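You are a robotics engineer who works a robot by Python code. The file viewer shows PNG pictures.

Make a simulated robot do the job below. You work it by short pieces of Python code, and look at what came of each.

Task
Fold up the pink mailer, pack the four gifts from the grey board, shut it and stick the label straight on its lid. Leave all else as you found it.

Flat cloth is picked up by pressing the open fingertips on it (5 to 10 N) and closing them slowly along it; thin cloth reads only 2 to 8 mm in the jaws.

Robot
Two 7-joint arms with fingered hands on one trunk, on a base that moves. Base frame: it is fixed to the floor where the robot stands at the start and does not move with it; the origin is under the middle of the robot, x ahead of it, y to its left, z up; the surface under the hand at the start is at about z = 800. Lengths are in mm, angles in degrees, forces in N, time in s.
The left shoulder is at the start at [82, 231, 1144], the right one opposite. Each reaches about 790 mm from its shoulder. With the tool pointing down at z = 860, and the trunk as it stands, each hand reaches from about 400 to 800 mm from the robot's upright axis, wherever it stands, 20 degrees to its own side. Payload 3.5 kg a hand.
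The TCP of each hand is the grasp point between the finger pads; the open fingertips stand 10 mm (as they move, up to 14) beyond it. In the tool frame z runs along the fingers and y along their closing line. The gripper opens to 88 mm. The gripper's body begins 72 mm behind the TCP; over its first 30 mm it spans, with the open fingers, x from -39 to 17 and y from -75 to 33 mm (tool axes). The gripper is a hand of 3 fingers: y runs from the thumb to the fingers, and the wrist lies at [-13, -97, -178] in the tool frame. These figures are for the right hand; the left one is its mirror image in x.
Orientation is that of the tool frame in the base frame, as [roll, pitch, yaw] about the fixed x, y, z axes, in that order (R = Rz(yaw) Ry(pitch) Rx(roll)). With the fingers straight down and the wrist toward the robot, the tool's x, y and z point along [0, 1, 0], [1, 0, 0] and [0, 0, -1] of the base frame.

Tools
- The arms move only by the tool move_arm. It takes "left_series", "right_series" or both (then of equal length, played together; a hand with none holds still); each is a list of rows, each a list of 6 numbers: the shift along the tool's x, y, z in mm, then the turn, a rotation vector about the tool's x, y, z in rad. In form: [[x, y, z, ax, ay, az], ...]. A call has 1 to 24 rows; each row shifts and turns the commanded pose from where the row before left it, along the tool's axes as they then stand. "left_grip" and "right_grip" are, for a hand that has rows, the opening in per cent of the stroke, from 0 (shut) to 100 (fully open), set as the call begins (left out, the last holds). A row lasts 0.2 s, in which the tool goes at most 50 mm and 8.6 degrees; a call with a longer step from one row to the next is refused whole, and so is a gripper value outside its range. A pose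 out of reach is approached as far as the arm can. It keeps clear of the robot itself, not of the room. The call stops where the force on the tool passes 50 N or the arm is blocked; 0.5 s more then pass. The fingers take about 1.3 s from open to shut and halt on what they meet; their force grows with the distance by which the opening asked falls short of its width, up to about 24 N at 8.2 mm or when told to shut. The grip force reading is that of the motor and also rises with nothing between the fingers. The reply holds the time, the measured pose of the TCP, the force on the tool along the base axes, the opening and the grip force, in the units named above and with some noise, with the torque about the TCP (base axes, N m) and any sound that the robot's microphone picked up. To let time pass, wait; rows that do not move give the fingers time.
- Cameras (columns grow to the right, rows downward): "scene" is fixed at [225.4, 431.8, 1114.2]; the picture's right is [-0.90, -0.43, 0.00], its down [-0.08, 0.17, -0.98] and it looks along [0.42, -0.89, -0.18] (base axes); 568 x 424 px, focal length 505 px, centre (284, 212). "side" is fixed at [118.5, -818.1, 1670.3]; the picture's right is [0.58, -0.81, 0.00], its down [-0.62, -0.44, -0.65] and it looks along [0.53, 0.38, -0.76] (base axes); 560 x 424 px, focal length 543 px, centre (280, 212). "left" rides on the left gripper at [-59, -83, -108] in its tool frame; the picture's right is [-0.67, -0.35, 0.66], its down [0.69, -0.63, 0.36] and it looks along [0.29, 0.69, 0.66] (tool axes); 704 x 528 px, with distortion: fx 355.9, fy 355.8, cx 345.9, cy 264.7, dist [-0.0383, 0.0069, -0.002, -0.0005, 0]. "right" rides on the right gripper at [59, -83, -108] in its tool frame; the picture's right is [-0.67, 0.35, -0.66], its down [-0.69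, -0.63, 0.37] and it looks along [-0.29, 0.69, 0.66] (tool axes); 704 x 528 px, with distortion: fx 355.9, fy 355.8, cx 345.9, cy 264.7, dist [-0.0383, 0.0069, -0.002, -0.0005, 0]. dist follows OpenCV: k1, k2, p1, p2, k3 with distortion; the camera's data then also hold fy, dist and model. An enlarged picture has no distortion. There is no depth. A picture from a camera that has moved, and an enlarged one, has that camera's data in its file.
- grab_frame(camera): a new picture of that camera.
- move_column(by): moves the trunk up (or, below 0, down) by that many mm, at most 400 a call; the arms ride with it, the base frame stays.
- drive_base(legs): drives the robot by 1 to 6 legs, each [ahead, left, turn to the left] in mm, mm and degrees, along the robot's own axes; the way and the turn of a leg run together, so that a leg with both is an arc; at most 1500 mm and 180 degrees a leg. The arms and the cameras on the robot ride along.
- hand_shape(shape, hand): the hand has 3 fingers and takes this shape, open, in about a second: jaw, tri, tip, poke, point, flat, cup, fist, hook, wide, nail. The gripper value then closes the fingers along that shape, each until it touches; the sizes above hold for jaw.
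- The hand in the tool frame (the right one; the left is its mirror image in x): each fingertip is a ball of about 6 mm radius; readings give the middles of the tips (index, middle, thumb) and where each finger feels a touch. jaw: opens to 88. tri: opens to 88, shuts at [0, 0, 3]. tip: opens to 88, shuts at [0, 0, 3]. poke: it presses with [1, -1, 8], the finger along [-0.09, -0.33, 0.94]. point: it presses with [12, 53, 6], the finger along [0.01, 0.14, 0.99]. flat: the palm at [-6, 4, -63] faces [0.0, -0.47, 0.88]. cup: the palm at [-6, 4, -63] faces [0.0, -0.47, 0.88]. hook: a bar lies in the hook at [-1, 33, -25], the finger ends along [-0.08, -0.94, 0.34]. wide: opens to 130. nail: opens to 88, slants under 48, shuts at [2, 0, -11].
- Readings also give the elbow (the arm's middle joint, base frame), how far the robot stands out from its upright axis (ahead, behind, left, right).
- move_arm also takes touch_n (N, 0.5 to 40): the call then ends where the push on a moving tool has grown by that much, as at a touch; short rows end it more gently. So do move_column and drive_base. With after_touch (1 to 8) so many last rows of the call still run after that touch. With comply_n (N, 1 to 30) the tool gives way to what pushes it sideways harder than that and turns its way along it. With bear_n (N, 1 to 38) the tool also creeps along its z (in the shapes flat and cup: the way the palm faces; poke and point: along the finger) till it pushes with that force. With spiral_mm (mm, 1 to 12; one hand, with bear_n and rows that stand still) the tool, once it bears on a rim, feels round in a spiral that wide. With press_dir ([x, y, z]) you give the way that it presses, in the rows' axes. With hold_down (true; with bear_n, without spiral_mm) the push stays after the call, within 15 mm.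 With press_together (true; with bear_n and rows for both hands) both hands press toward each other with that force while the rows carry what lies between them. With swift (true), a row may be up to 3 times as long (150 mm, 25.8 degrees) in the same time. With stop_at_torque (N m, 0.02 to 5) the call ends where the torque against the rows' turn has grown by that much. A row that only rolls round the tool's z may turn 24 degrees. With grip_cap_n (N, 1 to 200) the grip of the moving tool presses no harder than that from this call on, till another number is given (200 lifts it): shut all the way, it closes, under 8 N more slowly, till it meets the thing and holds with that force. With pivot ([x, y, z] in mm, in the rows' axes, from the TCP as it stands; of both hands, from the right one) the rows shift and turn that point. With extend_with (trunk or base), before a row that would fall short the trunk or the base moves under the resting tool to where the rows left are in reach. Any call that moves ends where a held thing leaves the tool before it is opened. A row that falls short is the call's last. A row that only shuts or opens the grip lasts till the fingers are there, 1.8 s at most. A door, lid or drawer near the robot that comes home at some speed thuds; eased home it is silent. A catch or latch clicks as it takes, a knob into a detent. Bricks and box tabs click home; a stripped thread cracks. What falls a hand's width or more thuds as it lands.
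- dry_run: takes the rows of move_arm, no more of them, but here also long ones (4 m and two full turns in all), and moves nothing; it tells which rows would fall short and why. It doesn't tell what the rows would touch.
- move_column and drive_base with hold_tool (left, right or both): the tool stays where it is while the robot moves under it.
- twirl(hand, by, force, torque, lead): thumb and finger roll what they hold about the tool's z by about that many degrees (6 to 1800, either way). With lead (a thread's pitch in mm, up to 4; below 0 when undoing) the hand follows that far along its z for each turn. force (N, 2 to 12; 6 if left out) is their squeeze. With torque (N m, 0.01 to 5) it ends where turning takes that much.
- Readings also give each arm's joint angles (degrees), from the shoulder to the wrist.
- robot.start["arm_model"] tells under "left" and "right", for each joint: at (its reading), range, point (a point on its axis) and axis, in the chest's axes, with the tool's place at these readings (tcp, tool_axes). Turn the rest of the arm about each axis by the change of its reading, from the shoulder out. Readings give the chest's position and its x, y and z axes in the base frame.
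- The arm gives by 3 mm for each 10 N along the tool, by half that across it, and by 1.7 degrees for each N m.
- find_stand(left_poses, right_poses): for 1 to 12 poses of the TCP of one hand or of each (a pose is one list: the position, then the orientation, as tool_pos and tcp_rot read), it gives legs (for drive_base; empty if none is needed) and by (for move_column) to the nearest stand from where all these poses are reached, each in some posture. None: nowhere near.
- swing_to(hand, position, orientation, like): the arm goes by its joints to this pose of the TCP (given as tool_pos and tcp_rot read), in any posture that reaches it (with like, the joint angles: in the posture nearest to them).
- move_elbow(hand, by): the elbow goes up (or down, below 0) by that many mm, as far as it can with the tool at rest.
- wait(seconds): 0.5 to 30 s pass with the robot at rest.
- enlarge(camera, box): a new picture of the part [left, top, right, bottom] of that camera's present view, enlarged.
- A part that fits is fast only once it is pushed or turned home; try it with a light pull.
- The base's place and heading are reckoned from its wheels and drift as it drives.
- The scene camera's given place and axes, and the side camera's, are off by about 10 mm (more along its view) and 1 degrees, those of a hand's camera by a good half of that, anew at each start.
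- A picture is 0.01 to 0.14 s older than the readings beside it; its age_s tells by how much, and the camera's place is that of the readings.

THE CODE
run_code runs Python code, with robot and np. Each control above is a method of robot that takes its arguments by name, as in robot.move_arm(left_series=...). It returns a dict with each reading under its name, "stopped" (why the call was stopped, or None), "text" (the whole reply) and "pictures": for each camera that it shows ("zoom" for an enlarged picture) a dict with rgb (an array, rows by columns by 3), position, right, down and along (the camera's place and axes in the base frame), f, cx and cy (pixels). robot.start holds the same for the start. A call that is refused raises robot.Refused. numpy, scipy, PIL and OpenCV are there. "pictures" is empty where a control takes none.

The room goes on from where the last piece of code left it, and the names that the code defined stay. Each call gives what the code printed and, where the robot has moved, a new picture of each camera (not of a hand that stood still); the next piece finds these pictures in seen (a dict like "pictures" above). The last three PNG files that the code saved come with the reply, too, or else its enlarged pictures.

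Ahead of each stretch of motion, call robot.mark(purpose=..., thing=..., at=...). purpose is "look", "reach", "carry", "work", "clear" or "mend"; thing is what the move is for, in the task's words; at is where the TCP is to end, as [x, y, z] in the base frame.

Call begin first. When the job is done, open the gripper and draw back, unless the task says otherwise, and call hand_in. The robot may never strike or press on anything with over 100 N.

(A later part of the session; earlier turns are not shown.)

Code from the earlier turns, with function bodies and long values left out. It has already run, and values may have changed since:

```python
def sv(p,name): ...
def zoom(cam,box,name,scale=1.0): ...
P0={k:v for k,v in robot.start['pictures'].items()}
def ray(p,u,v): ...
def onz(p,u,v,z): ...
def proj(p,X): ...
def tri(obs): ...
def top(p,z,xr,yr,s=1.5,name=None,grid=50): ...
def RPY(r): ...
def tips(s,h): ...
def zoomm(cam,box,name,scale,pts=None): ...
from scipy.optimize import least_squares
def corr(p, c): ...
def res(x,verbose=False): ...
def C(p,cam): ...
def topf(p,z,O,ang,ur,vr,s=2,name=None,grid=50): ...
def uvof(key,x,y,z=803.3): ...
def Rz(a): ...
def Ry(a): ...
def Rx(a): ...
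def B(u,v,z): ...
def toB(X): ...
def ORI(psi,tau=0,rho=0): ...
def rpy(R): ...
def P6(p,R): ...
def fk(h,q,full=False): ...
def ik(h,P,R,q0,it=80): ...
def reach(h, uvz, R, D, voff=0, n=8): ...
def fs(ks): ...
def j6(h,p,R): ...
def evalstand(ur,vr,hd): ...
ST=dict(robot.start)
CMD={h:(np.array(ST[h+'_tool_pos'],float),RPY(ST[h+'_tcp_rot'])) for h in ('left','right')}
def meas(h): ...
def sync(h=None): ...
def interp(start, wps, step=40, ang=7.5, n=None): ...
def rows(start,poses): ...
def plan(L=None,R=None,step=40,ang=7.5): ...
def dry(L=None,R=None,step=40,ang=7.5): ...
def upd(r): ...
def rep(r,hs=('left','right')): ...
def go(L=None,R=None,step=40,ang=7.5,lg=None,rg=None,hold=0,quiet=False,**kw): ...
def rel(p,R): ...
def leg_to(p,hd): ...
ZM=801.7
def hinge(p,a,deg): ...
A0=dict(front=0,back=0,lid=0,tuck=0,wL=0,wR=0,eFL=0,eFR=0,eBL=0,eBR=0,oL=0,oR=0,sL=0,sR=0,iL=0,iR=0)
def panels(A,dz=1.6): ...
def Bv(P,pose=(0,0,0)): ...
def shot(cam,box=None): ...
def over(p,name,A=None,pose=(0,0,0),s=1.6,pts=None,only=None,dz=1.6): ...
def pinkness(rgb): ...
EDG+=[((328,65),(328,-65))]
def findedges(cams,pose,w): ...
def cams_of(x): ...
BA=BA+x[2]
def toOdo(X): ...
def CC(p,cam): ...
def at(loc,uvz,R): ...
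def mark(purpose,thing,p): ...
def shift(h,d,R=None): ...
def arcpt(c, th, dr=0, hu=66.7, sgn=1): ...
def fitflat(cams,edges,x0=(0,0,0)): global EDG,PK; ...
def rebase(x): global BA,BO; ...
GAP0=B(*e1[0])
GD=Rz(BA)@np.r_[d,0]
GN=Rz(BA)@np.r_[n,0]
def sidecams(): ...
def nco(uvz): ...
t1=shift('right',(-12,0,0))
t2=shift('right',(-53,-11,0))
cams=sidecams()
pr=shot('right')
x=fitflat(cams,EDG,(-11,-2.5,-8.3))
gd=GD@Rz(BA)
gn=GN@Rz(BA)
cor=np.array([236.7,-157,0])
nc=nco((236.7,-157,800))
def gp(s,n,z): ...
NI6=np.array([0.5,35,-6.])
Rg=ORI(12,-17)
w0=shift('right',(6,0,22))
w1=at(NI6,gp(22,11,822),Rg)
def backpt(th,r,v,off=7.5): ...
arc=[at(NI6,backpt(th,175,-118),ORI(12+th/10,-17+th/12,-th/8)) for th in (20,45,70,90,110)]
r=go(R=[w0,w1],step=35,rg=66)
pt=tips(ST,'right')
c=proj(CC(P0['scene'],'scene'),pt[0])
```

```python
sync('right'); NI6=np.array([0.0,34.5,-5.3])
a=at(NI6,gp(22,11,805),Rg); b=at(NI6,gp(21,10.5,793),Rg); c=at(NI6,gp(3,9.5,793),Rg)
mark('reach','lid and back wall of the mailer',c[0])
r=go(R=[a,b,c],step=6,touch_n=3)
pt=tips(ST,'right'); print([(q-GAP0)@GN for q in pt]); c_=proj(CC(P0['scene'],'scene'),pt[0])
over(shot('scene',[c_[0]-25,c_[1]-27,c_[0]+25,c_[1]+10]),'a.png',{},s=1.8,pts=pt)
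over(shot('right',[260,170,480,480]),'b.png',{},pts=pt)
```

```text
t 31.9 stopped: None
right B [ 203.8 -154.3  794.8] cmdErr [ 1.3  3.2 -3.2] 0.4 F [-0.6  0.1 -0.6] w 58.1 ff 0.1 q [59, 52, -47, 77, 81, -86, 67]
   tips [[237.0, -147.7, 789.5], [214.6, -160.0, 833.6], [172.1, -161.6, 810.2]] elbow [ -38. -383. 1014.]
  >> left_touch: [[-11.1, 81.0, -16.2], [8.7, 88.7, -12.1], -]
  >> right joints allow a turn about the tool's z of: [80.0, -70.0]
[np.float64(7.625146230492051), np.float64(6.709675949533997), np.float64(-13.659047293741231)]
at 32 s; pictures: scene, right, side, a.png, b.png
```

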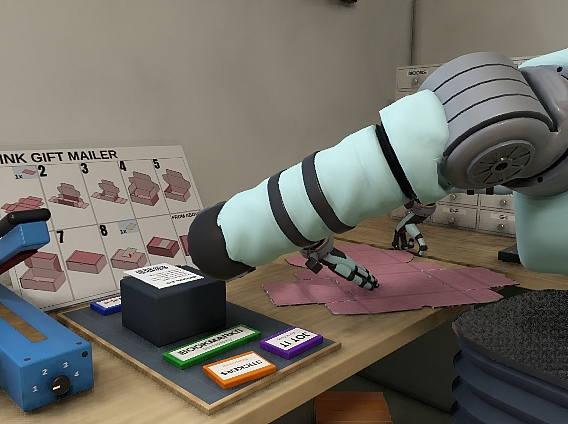

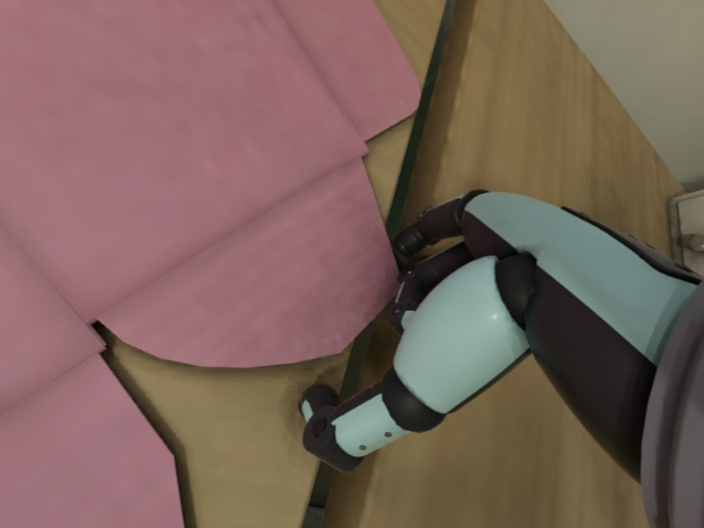

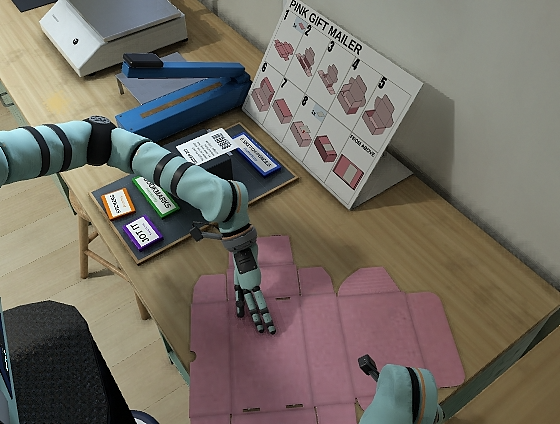

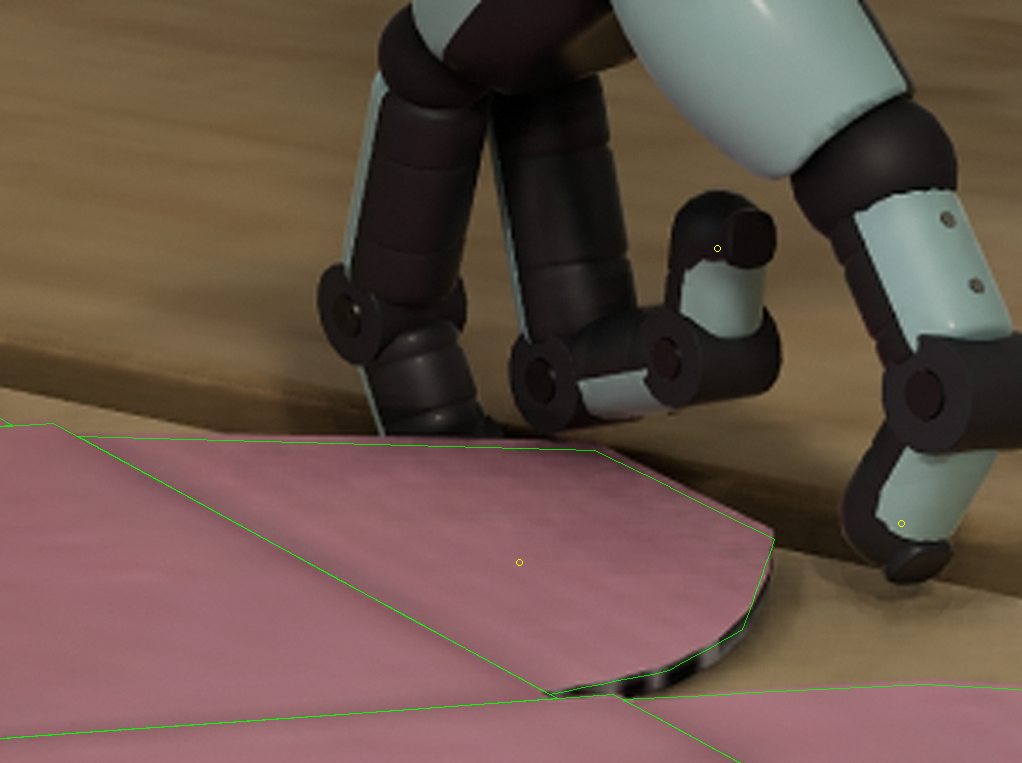

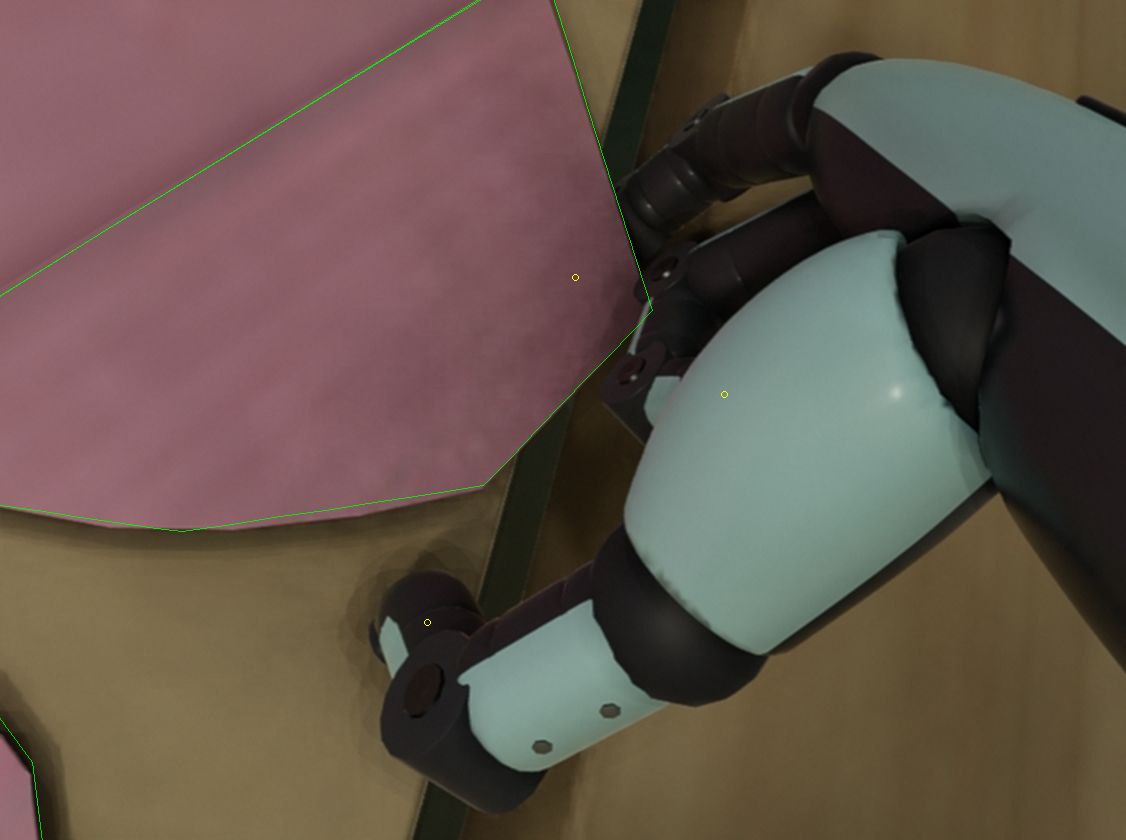

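```python
sync('right')
def Rb(th): return ORI(12+th/14,-17+th/12,-th/8)
W=[at(NI6,q,Rg) for q in((235.5,-148,798),(234.5,-146,806),(235.5,-138,814),(237,-127,825))]+[at(NI6,backpt(th,r_,-118),Rb(th)) for th,r_ in((15,174),(22,174),(30,173),(38,173),(45,172))]
print(Rb(45)[:,2]@Rz(BA))
mark('work','lid and back wall of the mailer',W[-1][0])
r=go(R=W,step=14,hold=3)
print(r.get('right_mean force'),r.get('left_mean force'))
pt=tips(ST,'right')
over(shot('scene',[270,160,500,332]),'a.png',dict(back=45),s=2,pts=pt)
over(shot('right'),'b.png',dict(back=45),pts=pt)
```

```text
[-0.2 -0.2 -1. ]
t 36.0 stopped: None
right B [ 159.  -129.   921.5] cmdErr [-1.2 -1.4  0.7] 0.5 F [ 2.2 -0.9 -1.6] w 58.1 ff 0.0 q [70, 60, -48, 97, 94, -108, 84]
   tips [[191.9, -119.8, 918.0], [167.3, -130.6, 961.3], [126.9, -138.0, 935.2]] elbow [ -23. -395. 1076.]
  >> left_touch: [[-11.2, 81.2, -18.0], [8.0, 90.5, -12.4], -]
  >> right_touch: [[0.7, 31.8, -6.1], -, -]
  >> right joints allow a turn about the tool's z of: [100.0, -120.0]
[0.03, -1.77, -0.9] [0.76, 1.79, 8.95]
at 36 s; pictures: scene, right, left, side, a.png, b.png
```

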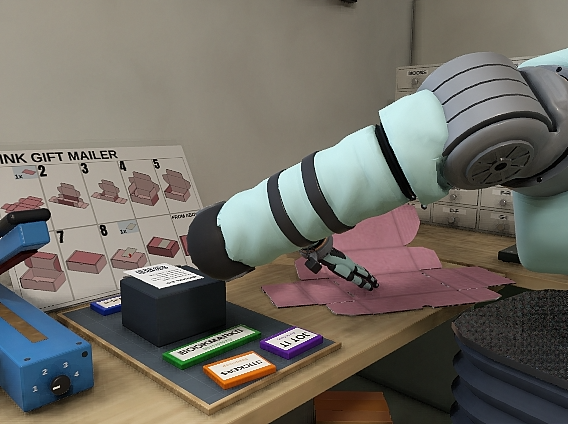

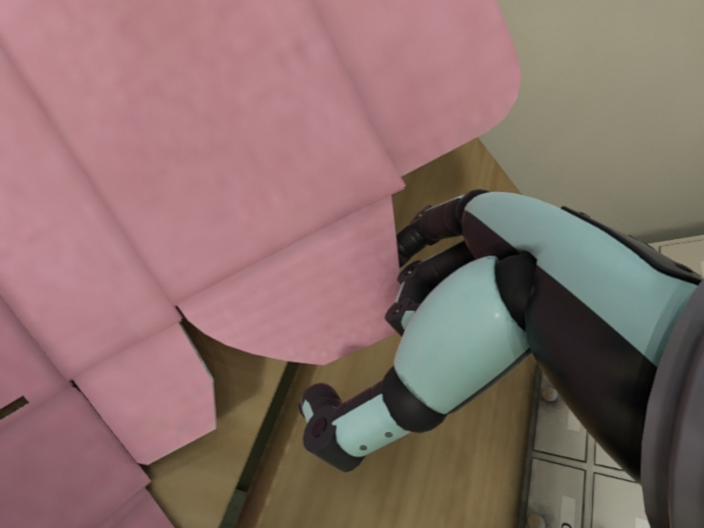

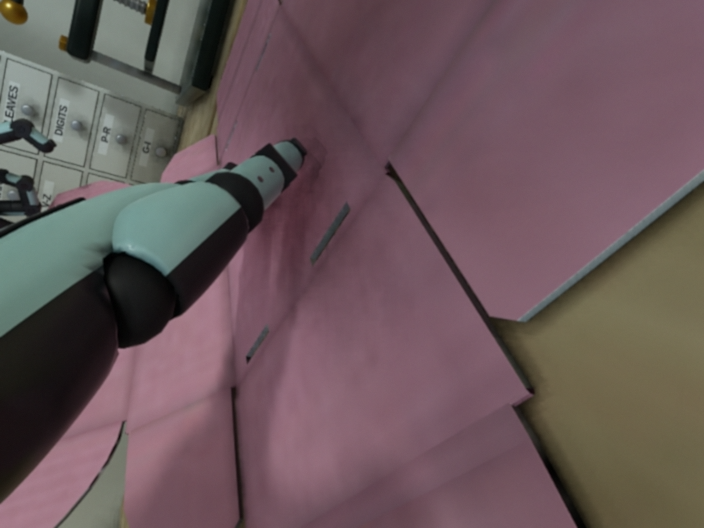

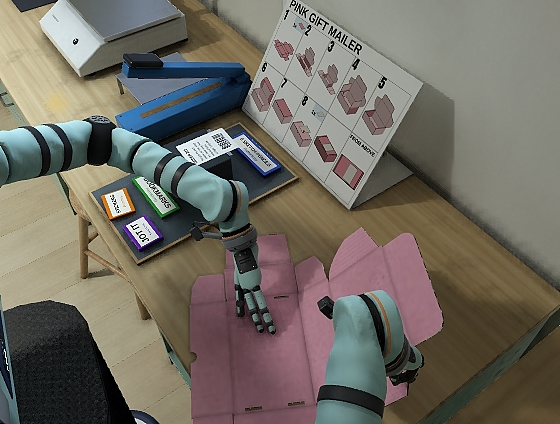

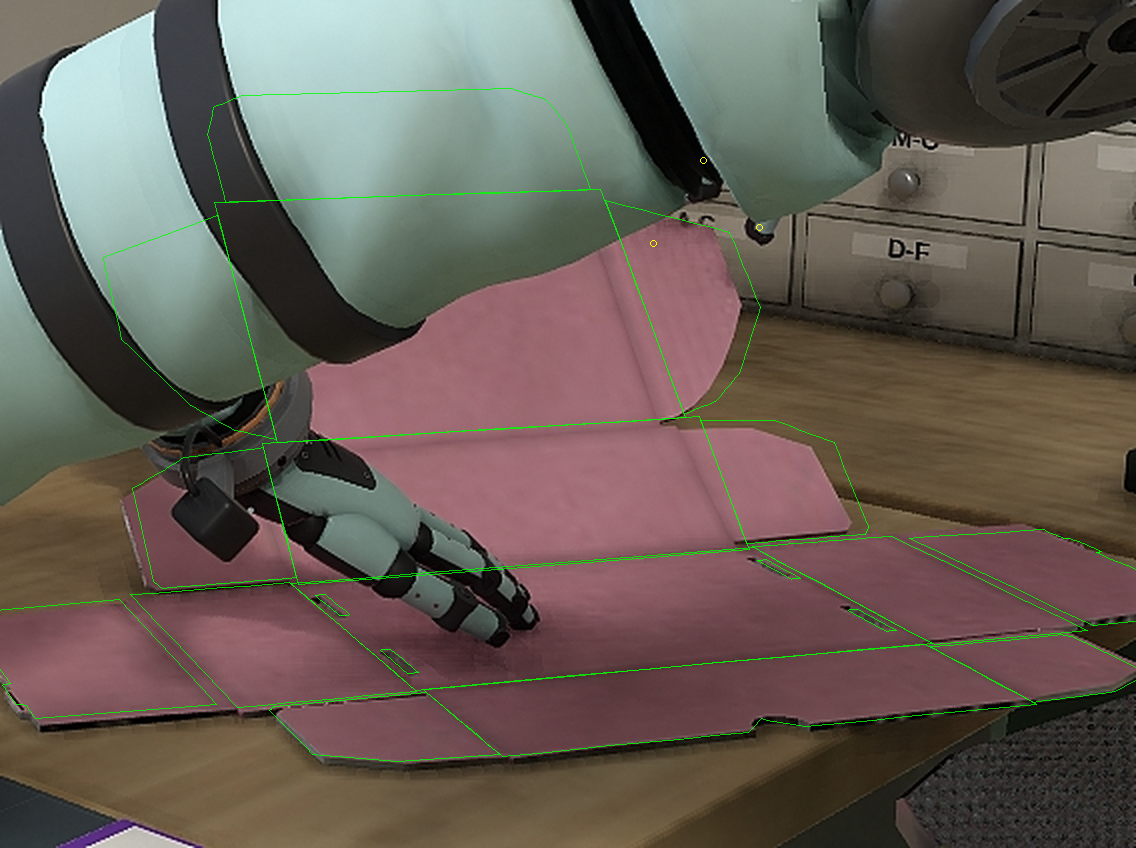

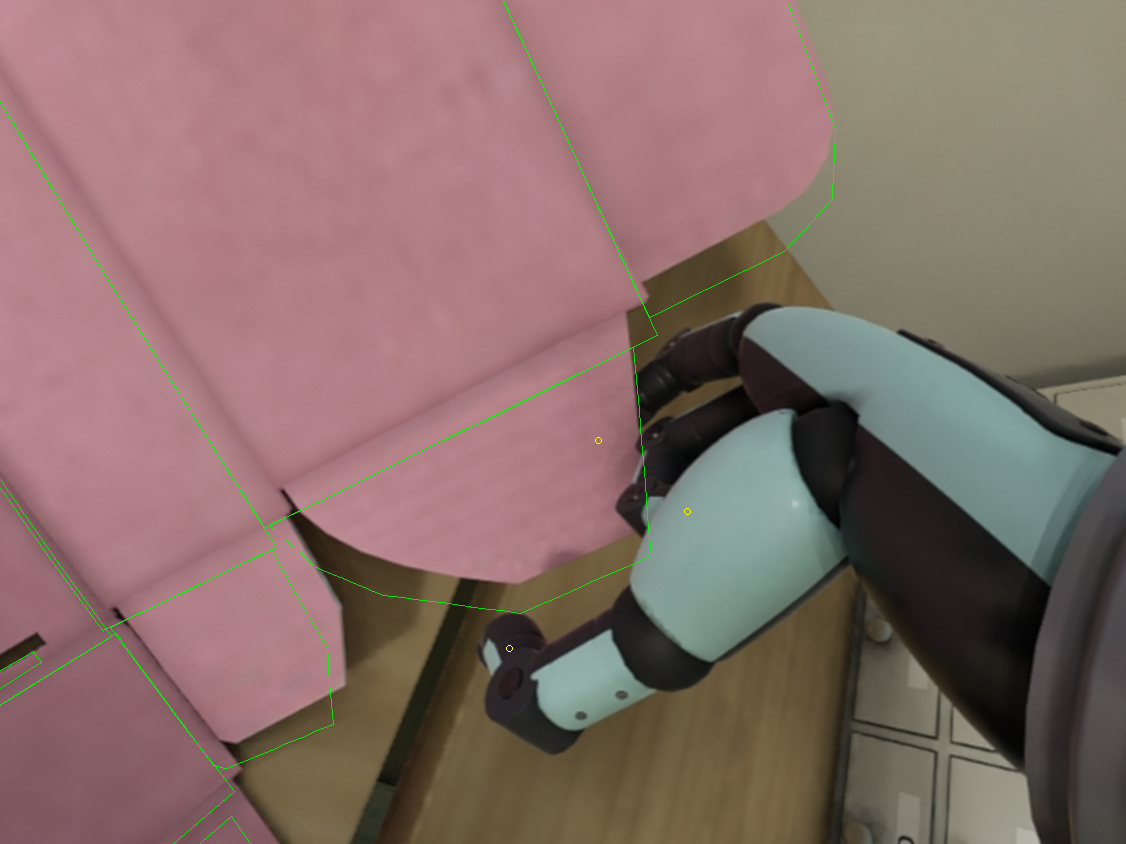

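```python
def PTS(A,items,dz=1.6):
    A={**A0,**A}; T={'floor':np.eye(4)}
    T['front']=hinge((-66.7,0,ZM),(0,1,0),A['front']); T['back']=hinge((66.7,0,ZM),(0,-1,0),A['back'])
    T['lid']=T['back']@hinge((135.5,0,ZM),(0,-1,0),A['lid']); T['tuck']=T['lid']@hinge((265,0,ZM),(0,-1,0),A['tuck'])
    for s,n in((1,'L'),(-1,'R')):
        T['w'+n]=T['lid']@hinge((0,s*98,ZM),(s,0,0),A['w'+n])
        T['eF'+n]=T['front']@hinge((0,s*105,ZM),(s,0,0),A['eF'+n]); T['eB'+n]=T['back']@hinge((0,s*105,ZM),(s,0,0),A['eB'+n])
        T['o'+n]=hinge((0,s*108,ZM),(s,0,0),A['o'+n]); T['s'+n]=T['o'+n]@hinge((0,s*177.3,ZM),(s,0,0),A['s'+n]); T['i'+n]=T['s'+n]@hinge((0,s*183.6,ZM),(s,0,0),A['i'+n])
    return np.array([(T[it[0]]@[it[1],it[2],ZM+(it[3] if len(it)>3 else 1)*dz,1])[:3] for it in items])
def fitm(obs,A,free,pose=(0,0,0),fixpose=False):
    # obs: list of (picture, scale, [((panel,u,v[,side]),(px,py)),...])
    def un(x): return {**A,**dict(zip(free,x[3:]))}
    def rs(x):
        r=[]
        for p,s,l in obs:
            X=Bv(PTS(un(x),[a for a,b in l]),x[:3]); d=np.linalg.norm(X-p['position'],axis=1)[:,None]
            r+=list(((proj(p,X)-np.array([b for a,b in l])/s)*d/p['f']).ravel())
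        w=10 if fixpose else 0.02
        return np.r_[r,(x[:3]-pose)*w,(x[3:]-[A.get(k,0) for k in free])*0.005]
    s=least_squares(rs,np.r_[pose,[A.get(k,0) for k in free]],loss='soft_l1')
    print('pose',s.x[:3].round(2).tolist(),{k:round(float(v),1) for k,v in zip(free,s.x[3:])},'res',np.abs(s.fun[:-3-len(free)]).reshape(-1,2).max(1).round(1).tolist())
    return s.x[:3],un(s.x)
pr=shot('right'); ps=shot('side',[180,215,456,424]); over(ps,'a.png',None,s=2)
obs=[(pr,1.6,[(('back',135.5,-105),(292,516)),(('wR',137.3,-98),(286,491)),(('lid',265,-98),(649,297)),(('wR',257.9,-98),(626,313)),(('tuck',265,-92.5),(641,283)),(('wR',192.6,-157),(520,583)),(('eBR',117.5,-167),(346,685)),(('eBR',131,-141.5),(341,605)),(('eBR',73.5,-167),(235,742)),(('floor',49.1,-103.7),(46,643)),(('oR',68,-177.3),(241,768))])]
x,A=fitm(obs,dict(back=40,lid=8),['back','lid','wR','eBR'])
over(ps,'b.png',A,x,s=2); over(pr,'c.png',A,x)
```

```text
pose [1.55, 3.3, 1.48] {'back': 37.4, 'lid': 10.3, 'wR': 6.0, 'eBR': 0.1} res [1.6, 1.3, 1.9, 0.5, 0.8, 0.5, 0.2, 1.1, 0.4, 1.0, 0.7]
at 36 s; pictures: a.png, b.png, c.png
```

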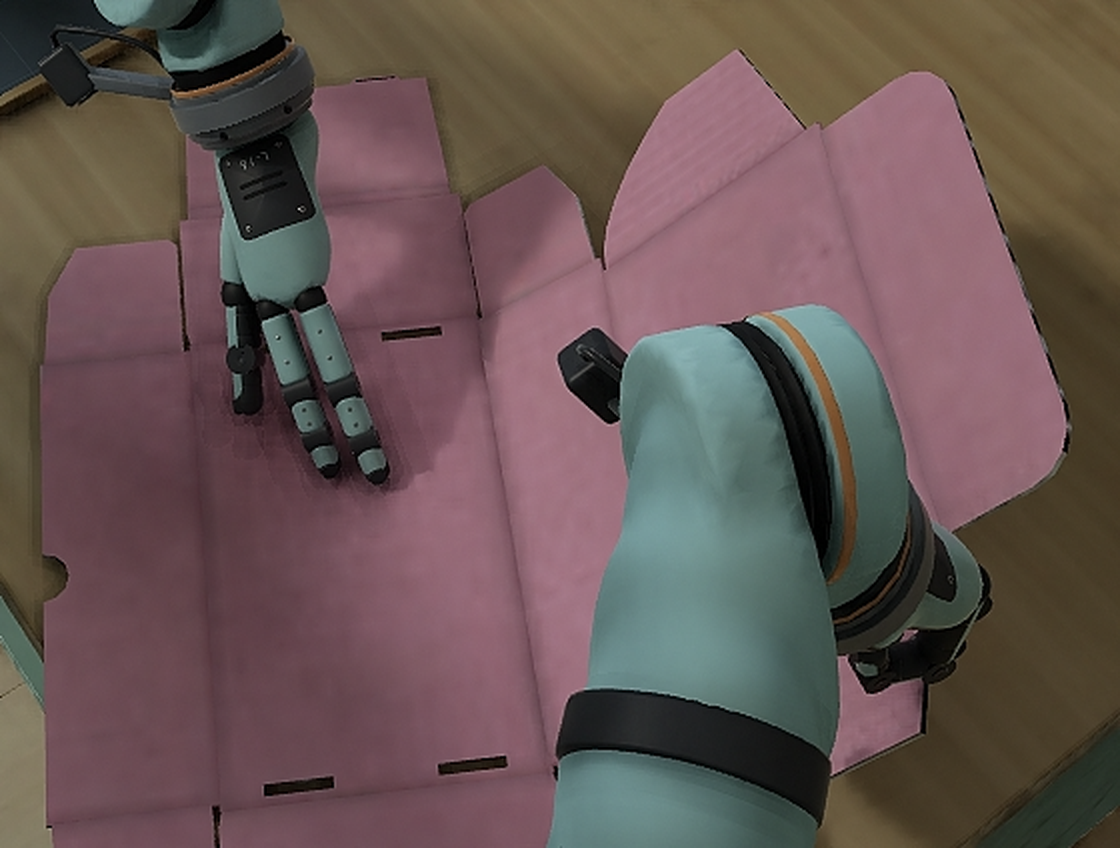

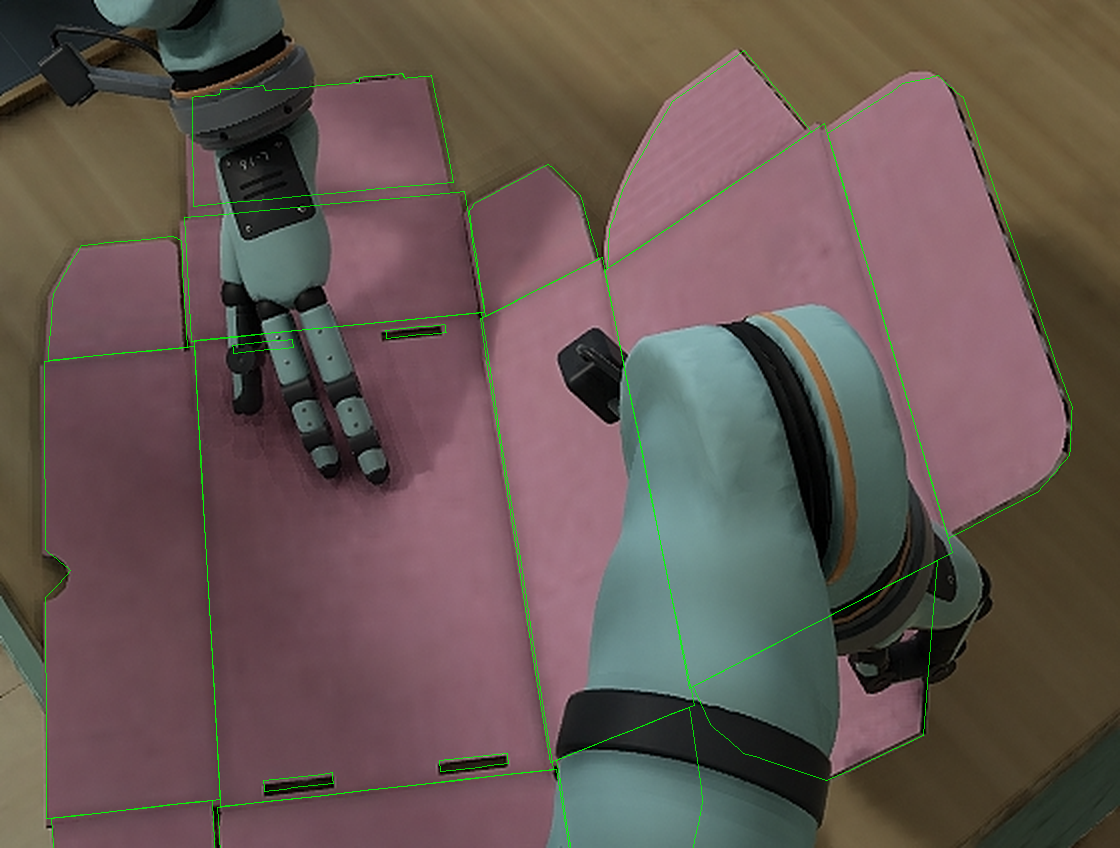

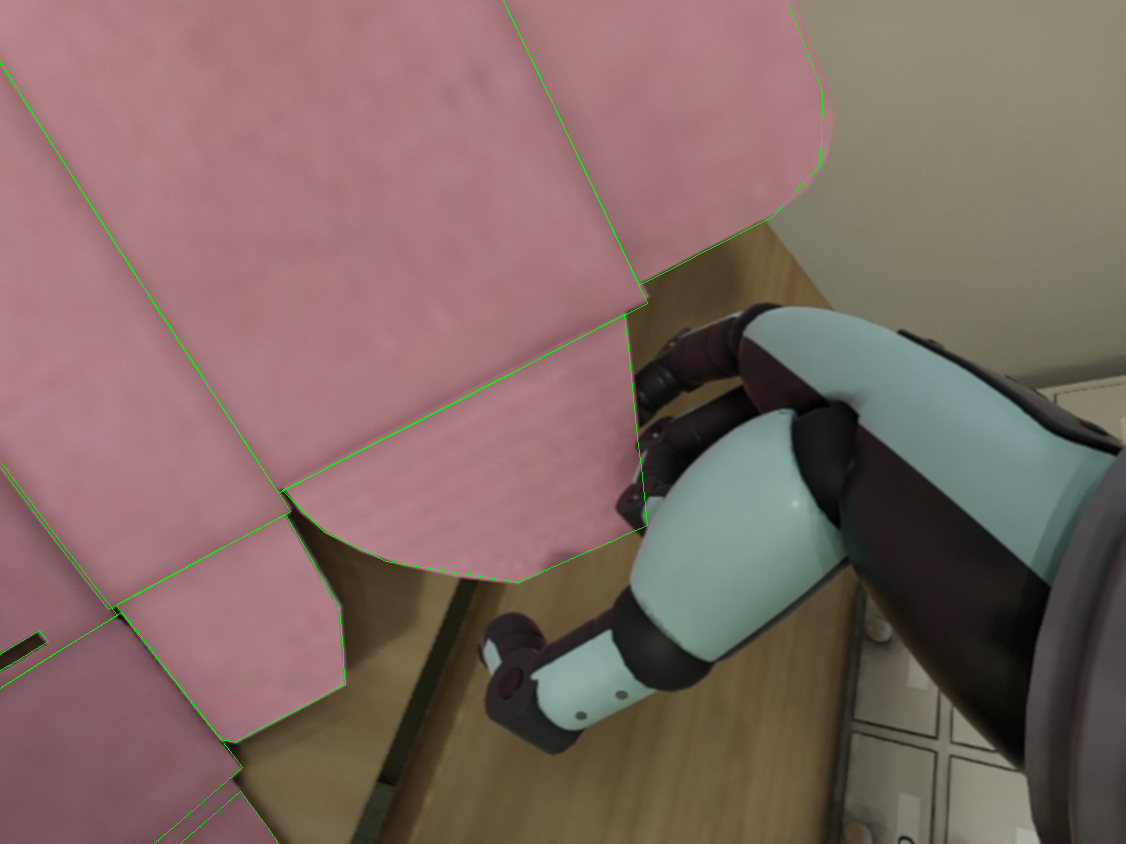

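```python
rebase((0.6,3.0,1.5))
sync('left'); p,R=CMD['left']; dn=[float(a) for a in R.T@np.array([0,0,-1.])]
r=go([(p,R)],hold=3,bear_n=15,press_dir=dn,hold_down=True)
W=[at(NI6,backpt(th,r_,v_),Rb(th)) for th,r_,v_ in((52,172,-126),(60,173,-124),(68,173,-123),(76,173,-122),(84,173,-122),(91,173,-122),(98,173,-122),(104,173,-122))]
mark('work','lid and back wall of the mailer',W[-1][0])
r=go(R=W,step=26,hold=3)
print(np.array(r.get('right_mean force'))@Rz(BA),np.array(r.get('left_mean force'))@Rz(BA))
pt=tips(ST,'right'); A=dict(back=98,lid=10,wR=6)
over(shot('scene',[270,160,500,332]),'a.png',A,s=2,pts=pt)
pr=shot('right'); over(pr,'b.png',A,pts=pt)
ps=shot('side',[180,215,456,424]); over(ps,'c.png',A,s=2)
```

```text
t 37.3 stopped: None
left B [ -4.7 119.7 784.6] cmdErr [ 0.5  0.4 -2.3] 0.7 F [-0.6  2.5 12.3] w 0.0 ff 0.1 q [57, 43, -57, 96, 98, -59, -40]
   tips [[-9.2, 37.3, 805.3], [10.9, 32.1, 806.9], [-42.0, 68.5, 814.3]] elbow [-294.  378.  982.]
  >> left_touch: [[-10.5, 80.5, -19.4], [7.8, 90.0, -12.9], -]
  >> right_touch: [[2.5, 39.4, -19.6], -, -]
  >> left joints allow a turn about the tool's z of: [220.0, -130.0]
t 40.0 stopped: None
right B [  -2.4 -137.2  970.3] cmdErr [-2.1 -2.5 -1. ] 0.4 F [0.7 0.7 0.7] w 58.0 ff 0.1 q [83, 70, -60, 136, 109, -123, 118]
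   tips [[29.6, -125.1, 969.9], [0.6, -134.2, 1010.7], [-35.1, -148.1, 980.9]] elbow [ -44. -421. 1145.]
  >> left_touch: [[-10.7, 78.9, -18.3], [8.4, 89.2, -11.5], -]
  >> right_touch: [[3.2, 31.1, -4.1], -, -]
  >> right joints allow a turn about the tool's z of: [80.0, -120.0]
[ 0.9 -0.3  0.4] [-0.2  2.2 15.8]
at 40 s; pictures: scene, right, side, a.png, b.png, c.png
```

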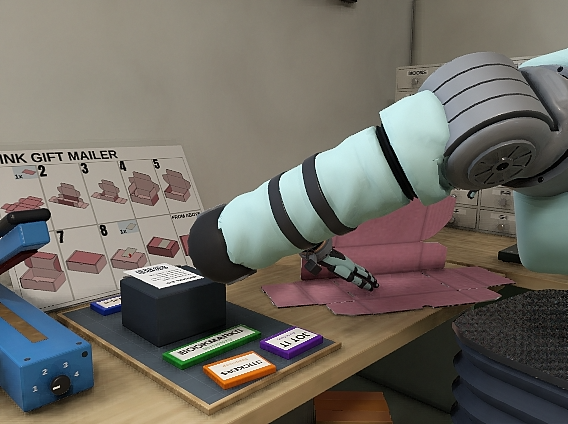

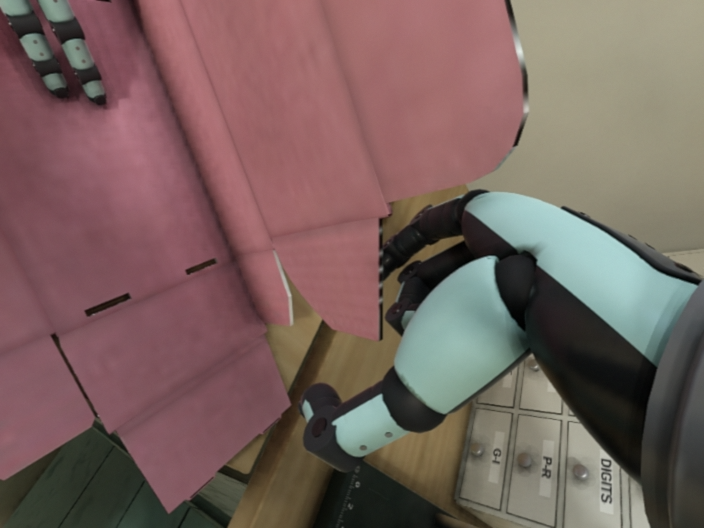

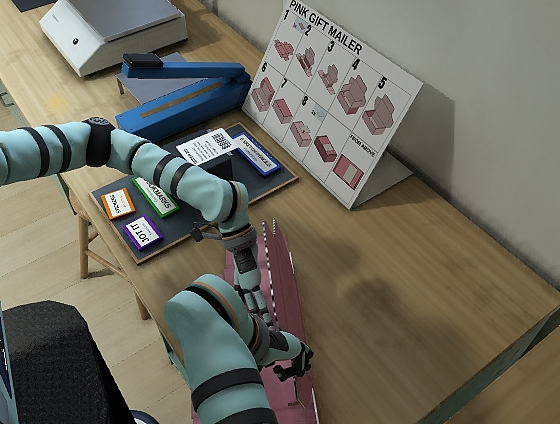

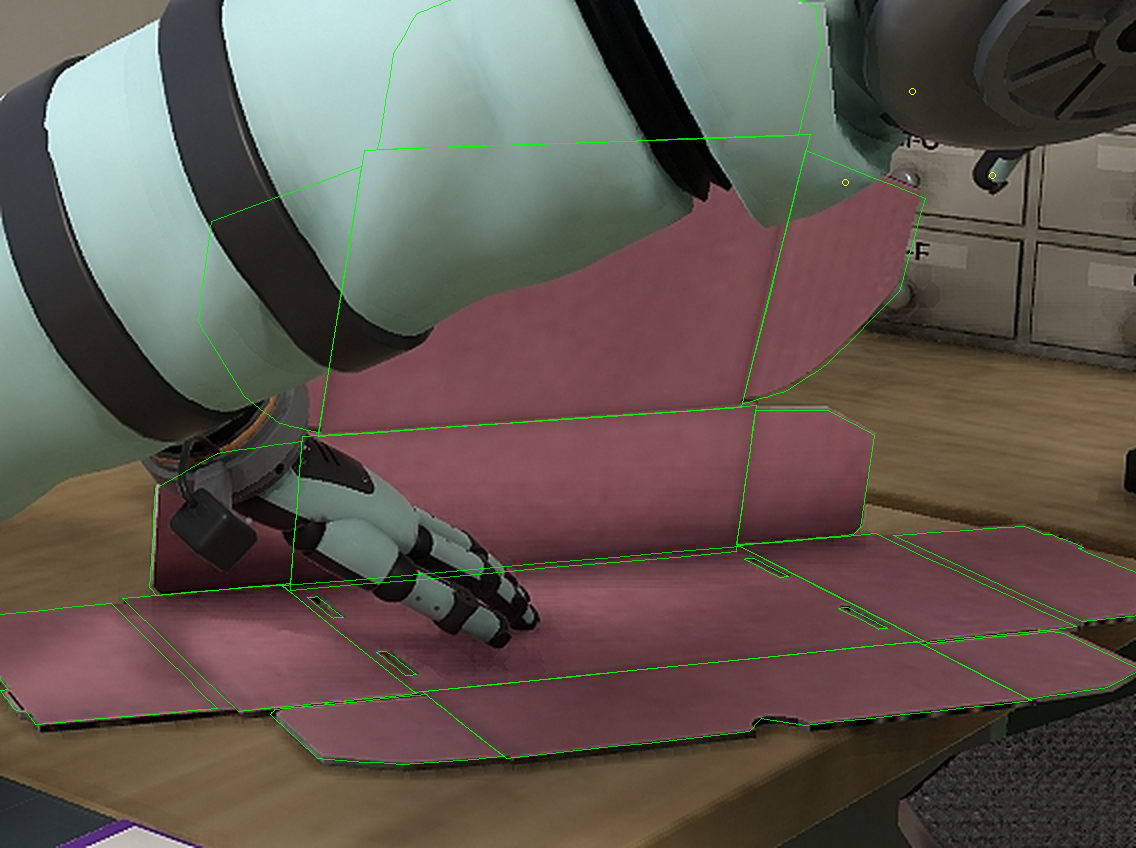

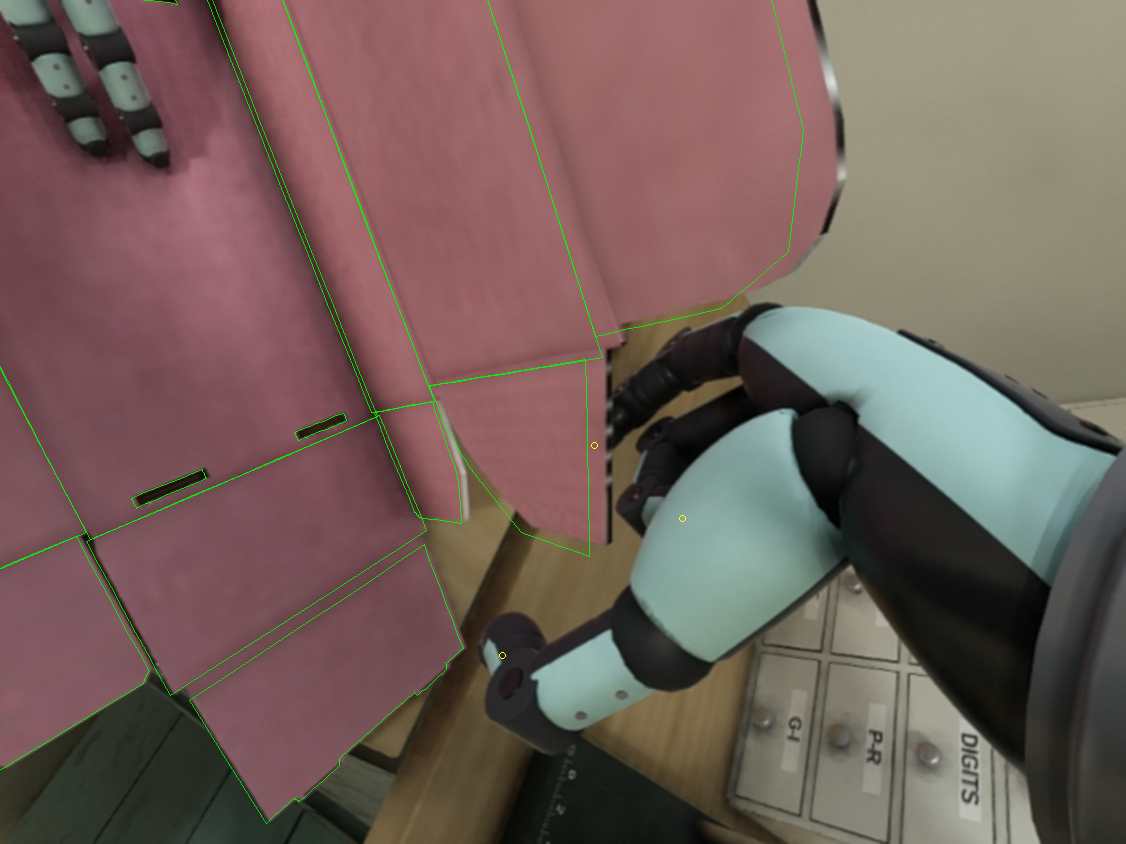

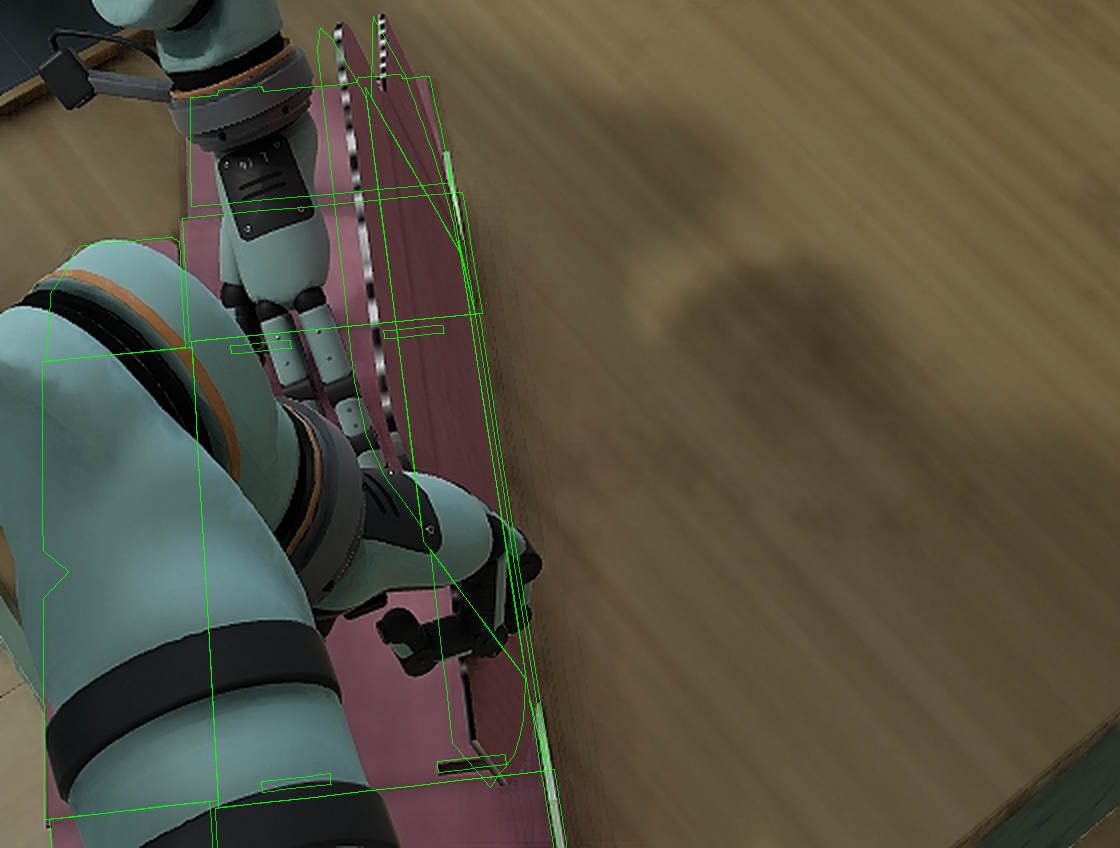

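```python
W=[at(NI6,backpt(th,r_,v_),Rb(th)) for th,r_,v_ in((96,174,-122),(88,175,-122),(80,176,-122),(72,177,-122))]
mark('clear','lid and back wall of the mailer',W[-1][0])
r=go(R=W,step=26,hold=1)
pt=tips(ST,'right'); A=dict(back=80)
pr=shot('right'); over(pr,'b.png',A,pts=pt)
ps=shot('side',[180,215,456,424]); over(ps,'c.png',A,s=2)
```

```text
t 41.5 stopped: None
right B [  94.3 -135.8  969.2] cmdErr [-1.2 -2.7  0. ] 0.5 F [-0.7  0.5 -0.3] w 57.8 ff 0.1 q [75, 66, -51, 114, 103, -115, 96]
   tips [[126.7, -125.2, 967.3], [100.0, -135.1, 1009.5], [61.8, -145.7, 981.4]] elbow [ -44. -412. 1120.]
  >> left_touch: [[-11.2, 79.4, -18.0], [8.0, 88.9, -12.8], -]
  >> right_touch: [[2.1, 30.0, -5.9], -, -]
  >> right joints allow a turn about the tool's z of: [100.0, -110.0]
at 41 s; pictures: scene, right, side, b.png, c.png
```

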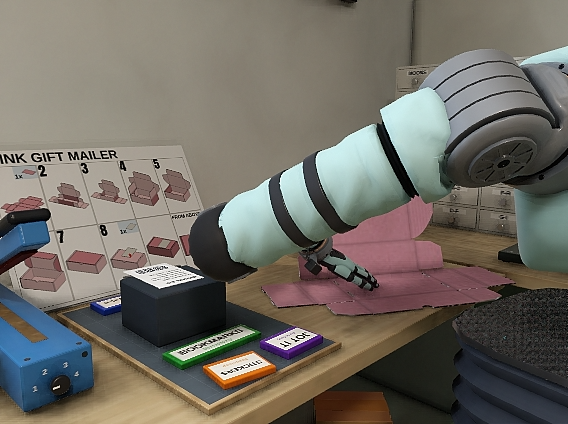

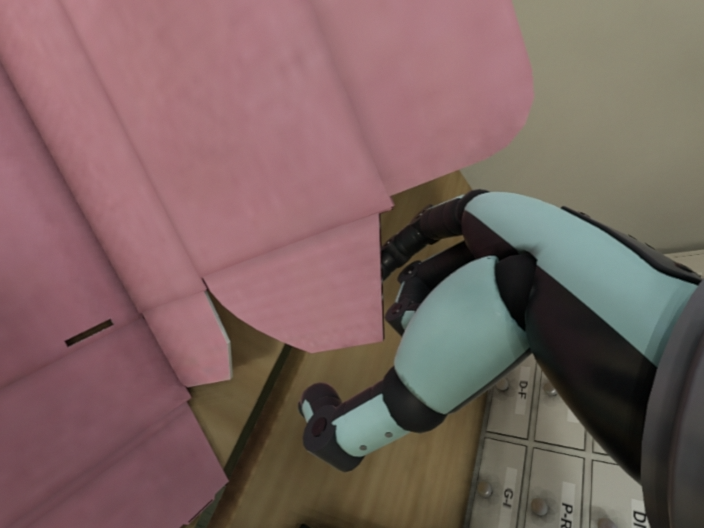

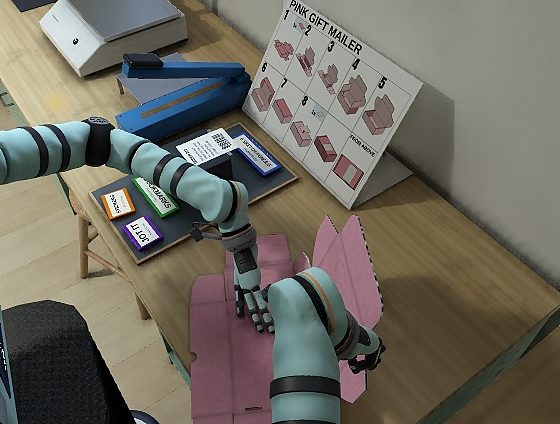

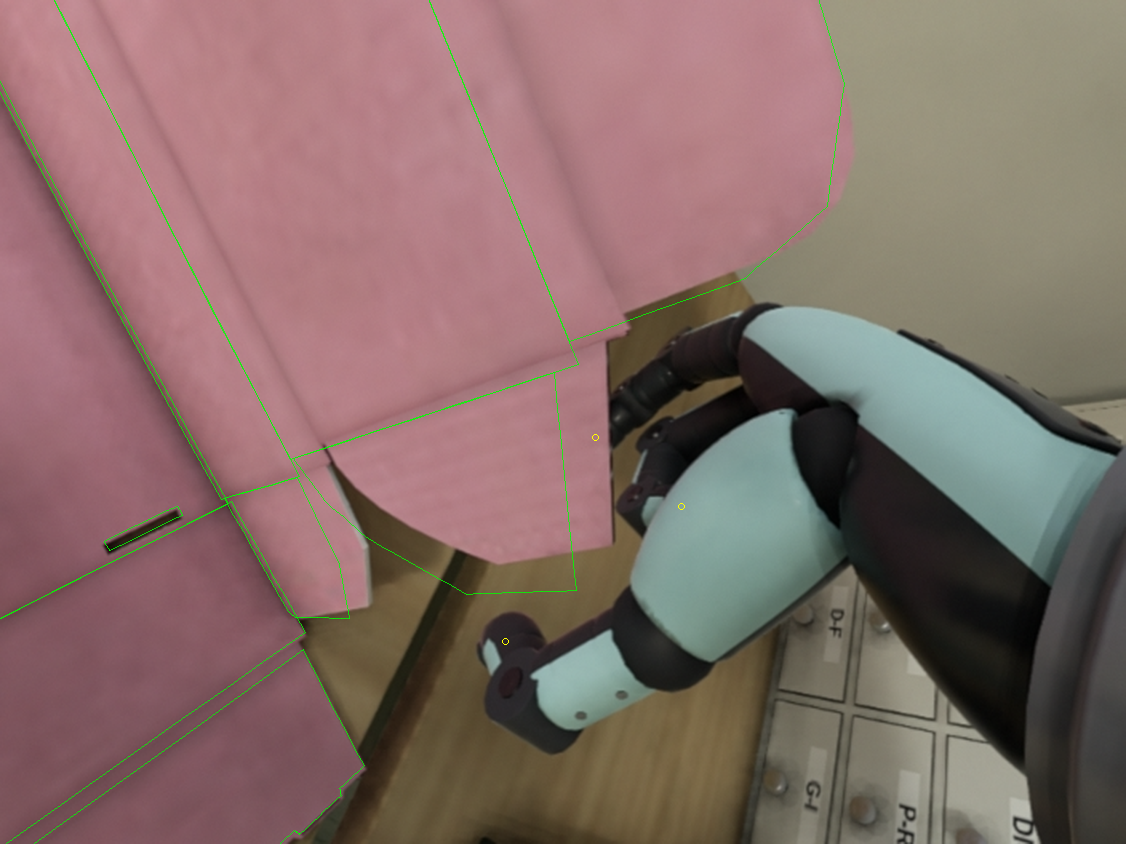

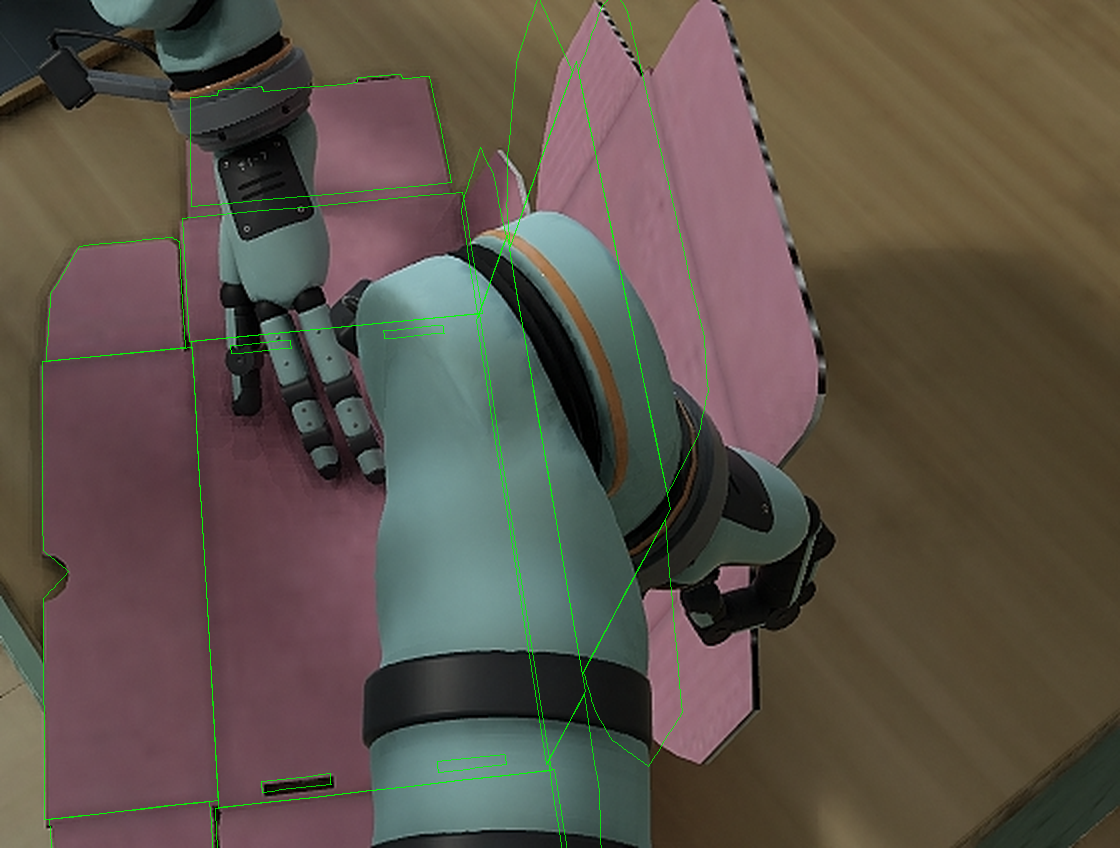

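```python
obs=[(pr,1.6,[(('wR',137.3,-98),(325,445)),(('lid',265,-98),(630,328)),(('wR',257.9,-98),(606,341)),(('tuck',265,-92.5),(624,313)),(('wR',192.6,-157),(499,564)),(('wR',236.7,-157),(611,545)),(('eBR',117.5,-167),(368,606)),(('eBR',131,-141.5),(363,543)),(('floor',49.1,-103.7),(182,517)),(('floor',21.6,-103.7),(108,554)),(('iR',60.7,-250.5),(364,767))]),
(ps,2,[(('wL',236.7,157),(596,2)),(('wL',192.6,157),(559,66)),(('lid',265,98),(646,68)),(('wR',236.7,-157),(752,711)),(('wR',192.6,-157),(700,764)),(('eBL',117.5,167),(498,151)),(('front',-135.3,105),(42,363)),(('iL',60.7,250.5),(429,77))])]
x,A=fitm(obs,dict(back=70,lid=2),['back','lid','wR','wL','eBR','eBL'])
print(np.array(r.get('right_mean force',[0,0,0]))@Rz(BA))
over(ps,'c.png',A,x,s=2)
```

```text
pose [-0.45, -0.6, 0.06] {'back': 67.8, 'lid': 4.2, 'wR': 3.5, 'wL': 2.3, 'eBR': 0.7, 'eBL': 1.5} res [0.4, 1.5, 0.7, 1.3, 0.7, 0.6, 0.7, 1.3, 0.2, 0.9, 0.2, 0.1, 0.2, 2.5, 0.6, 0.8, 0.5, 0.5, 0.2]
[0. 0. 0.]
at 41 s; pictures: c.png
```

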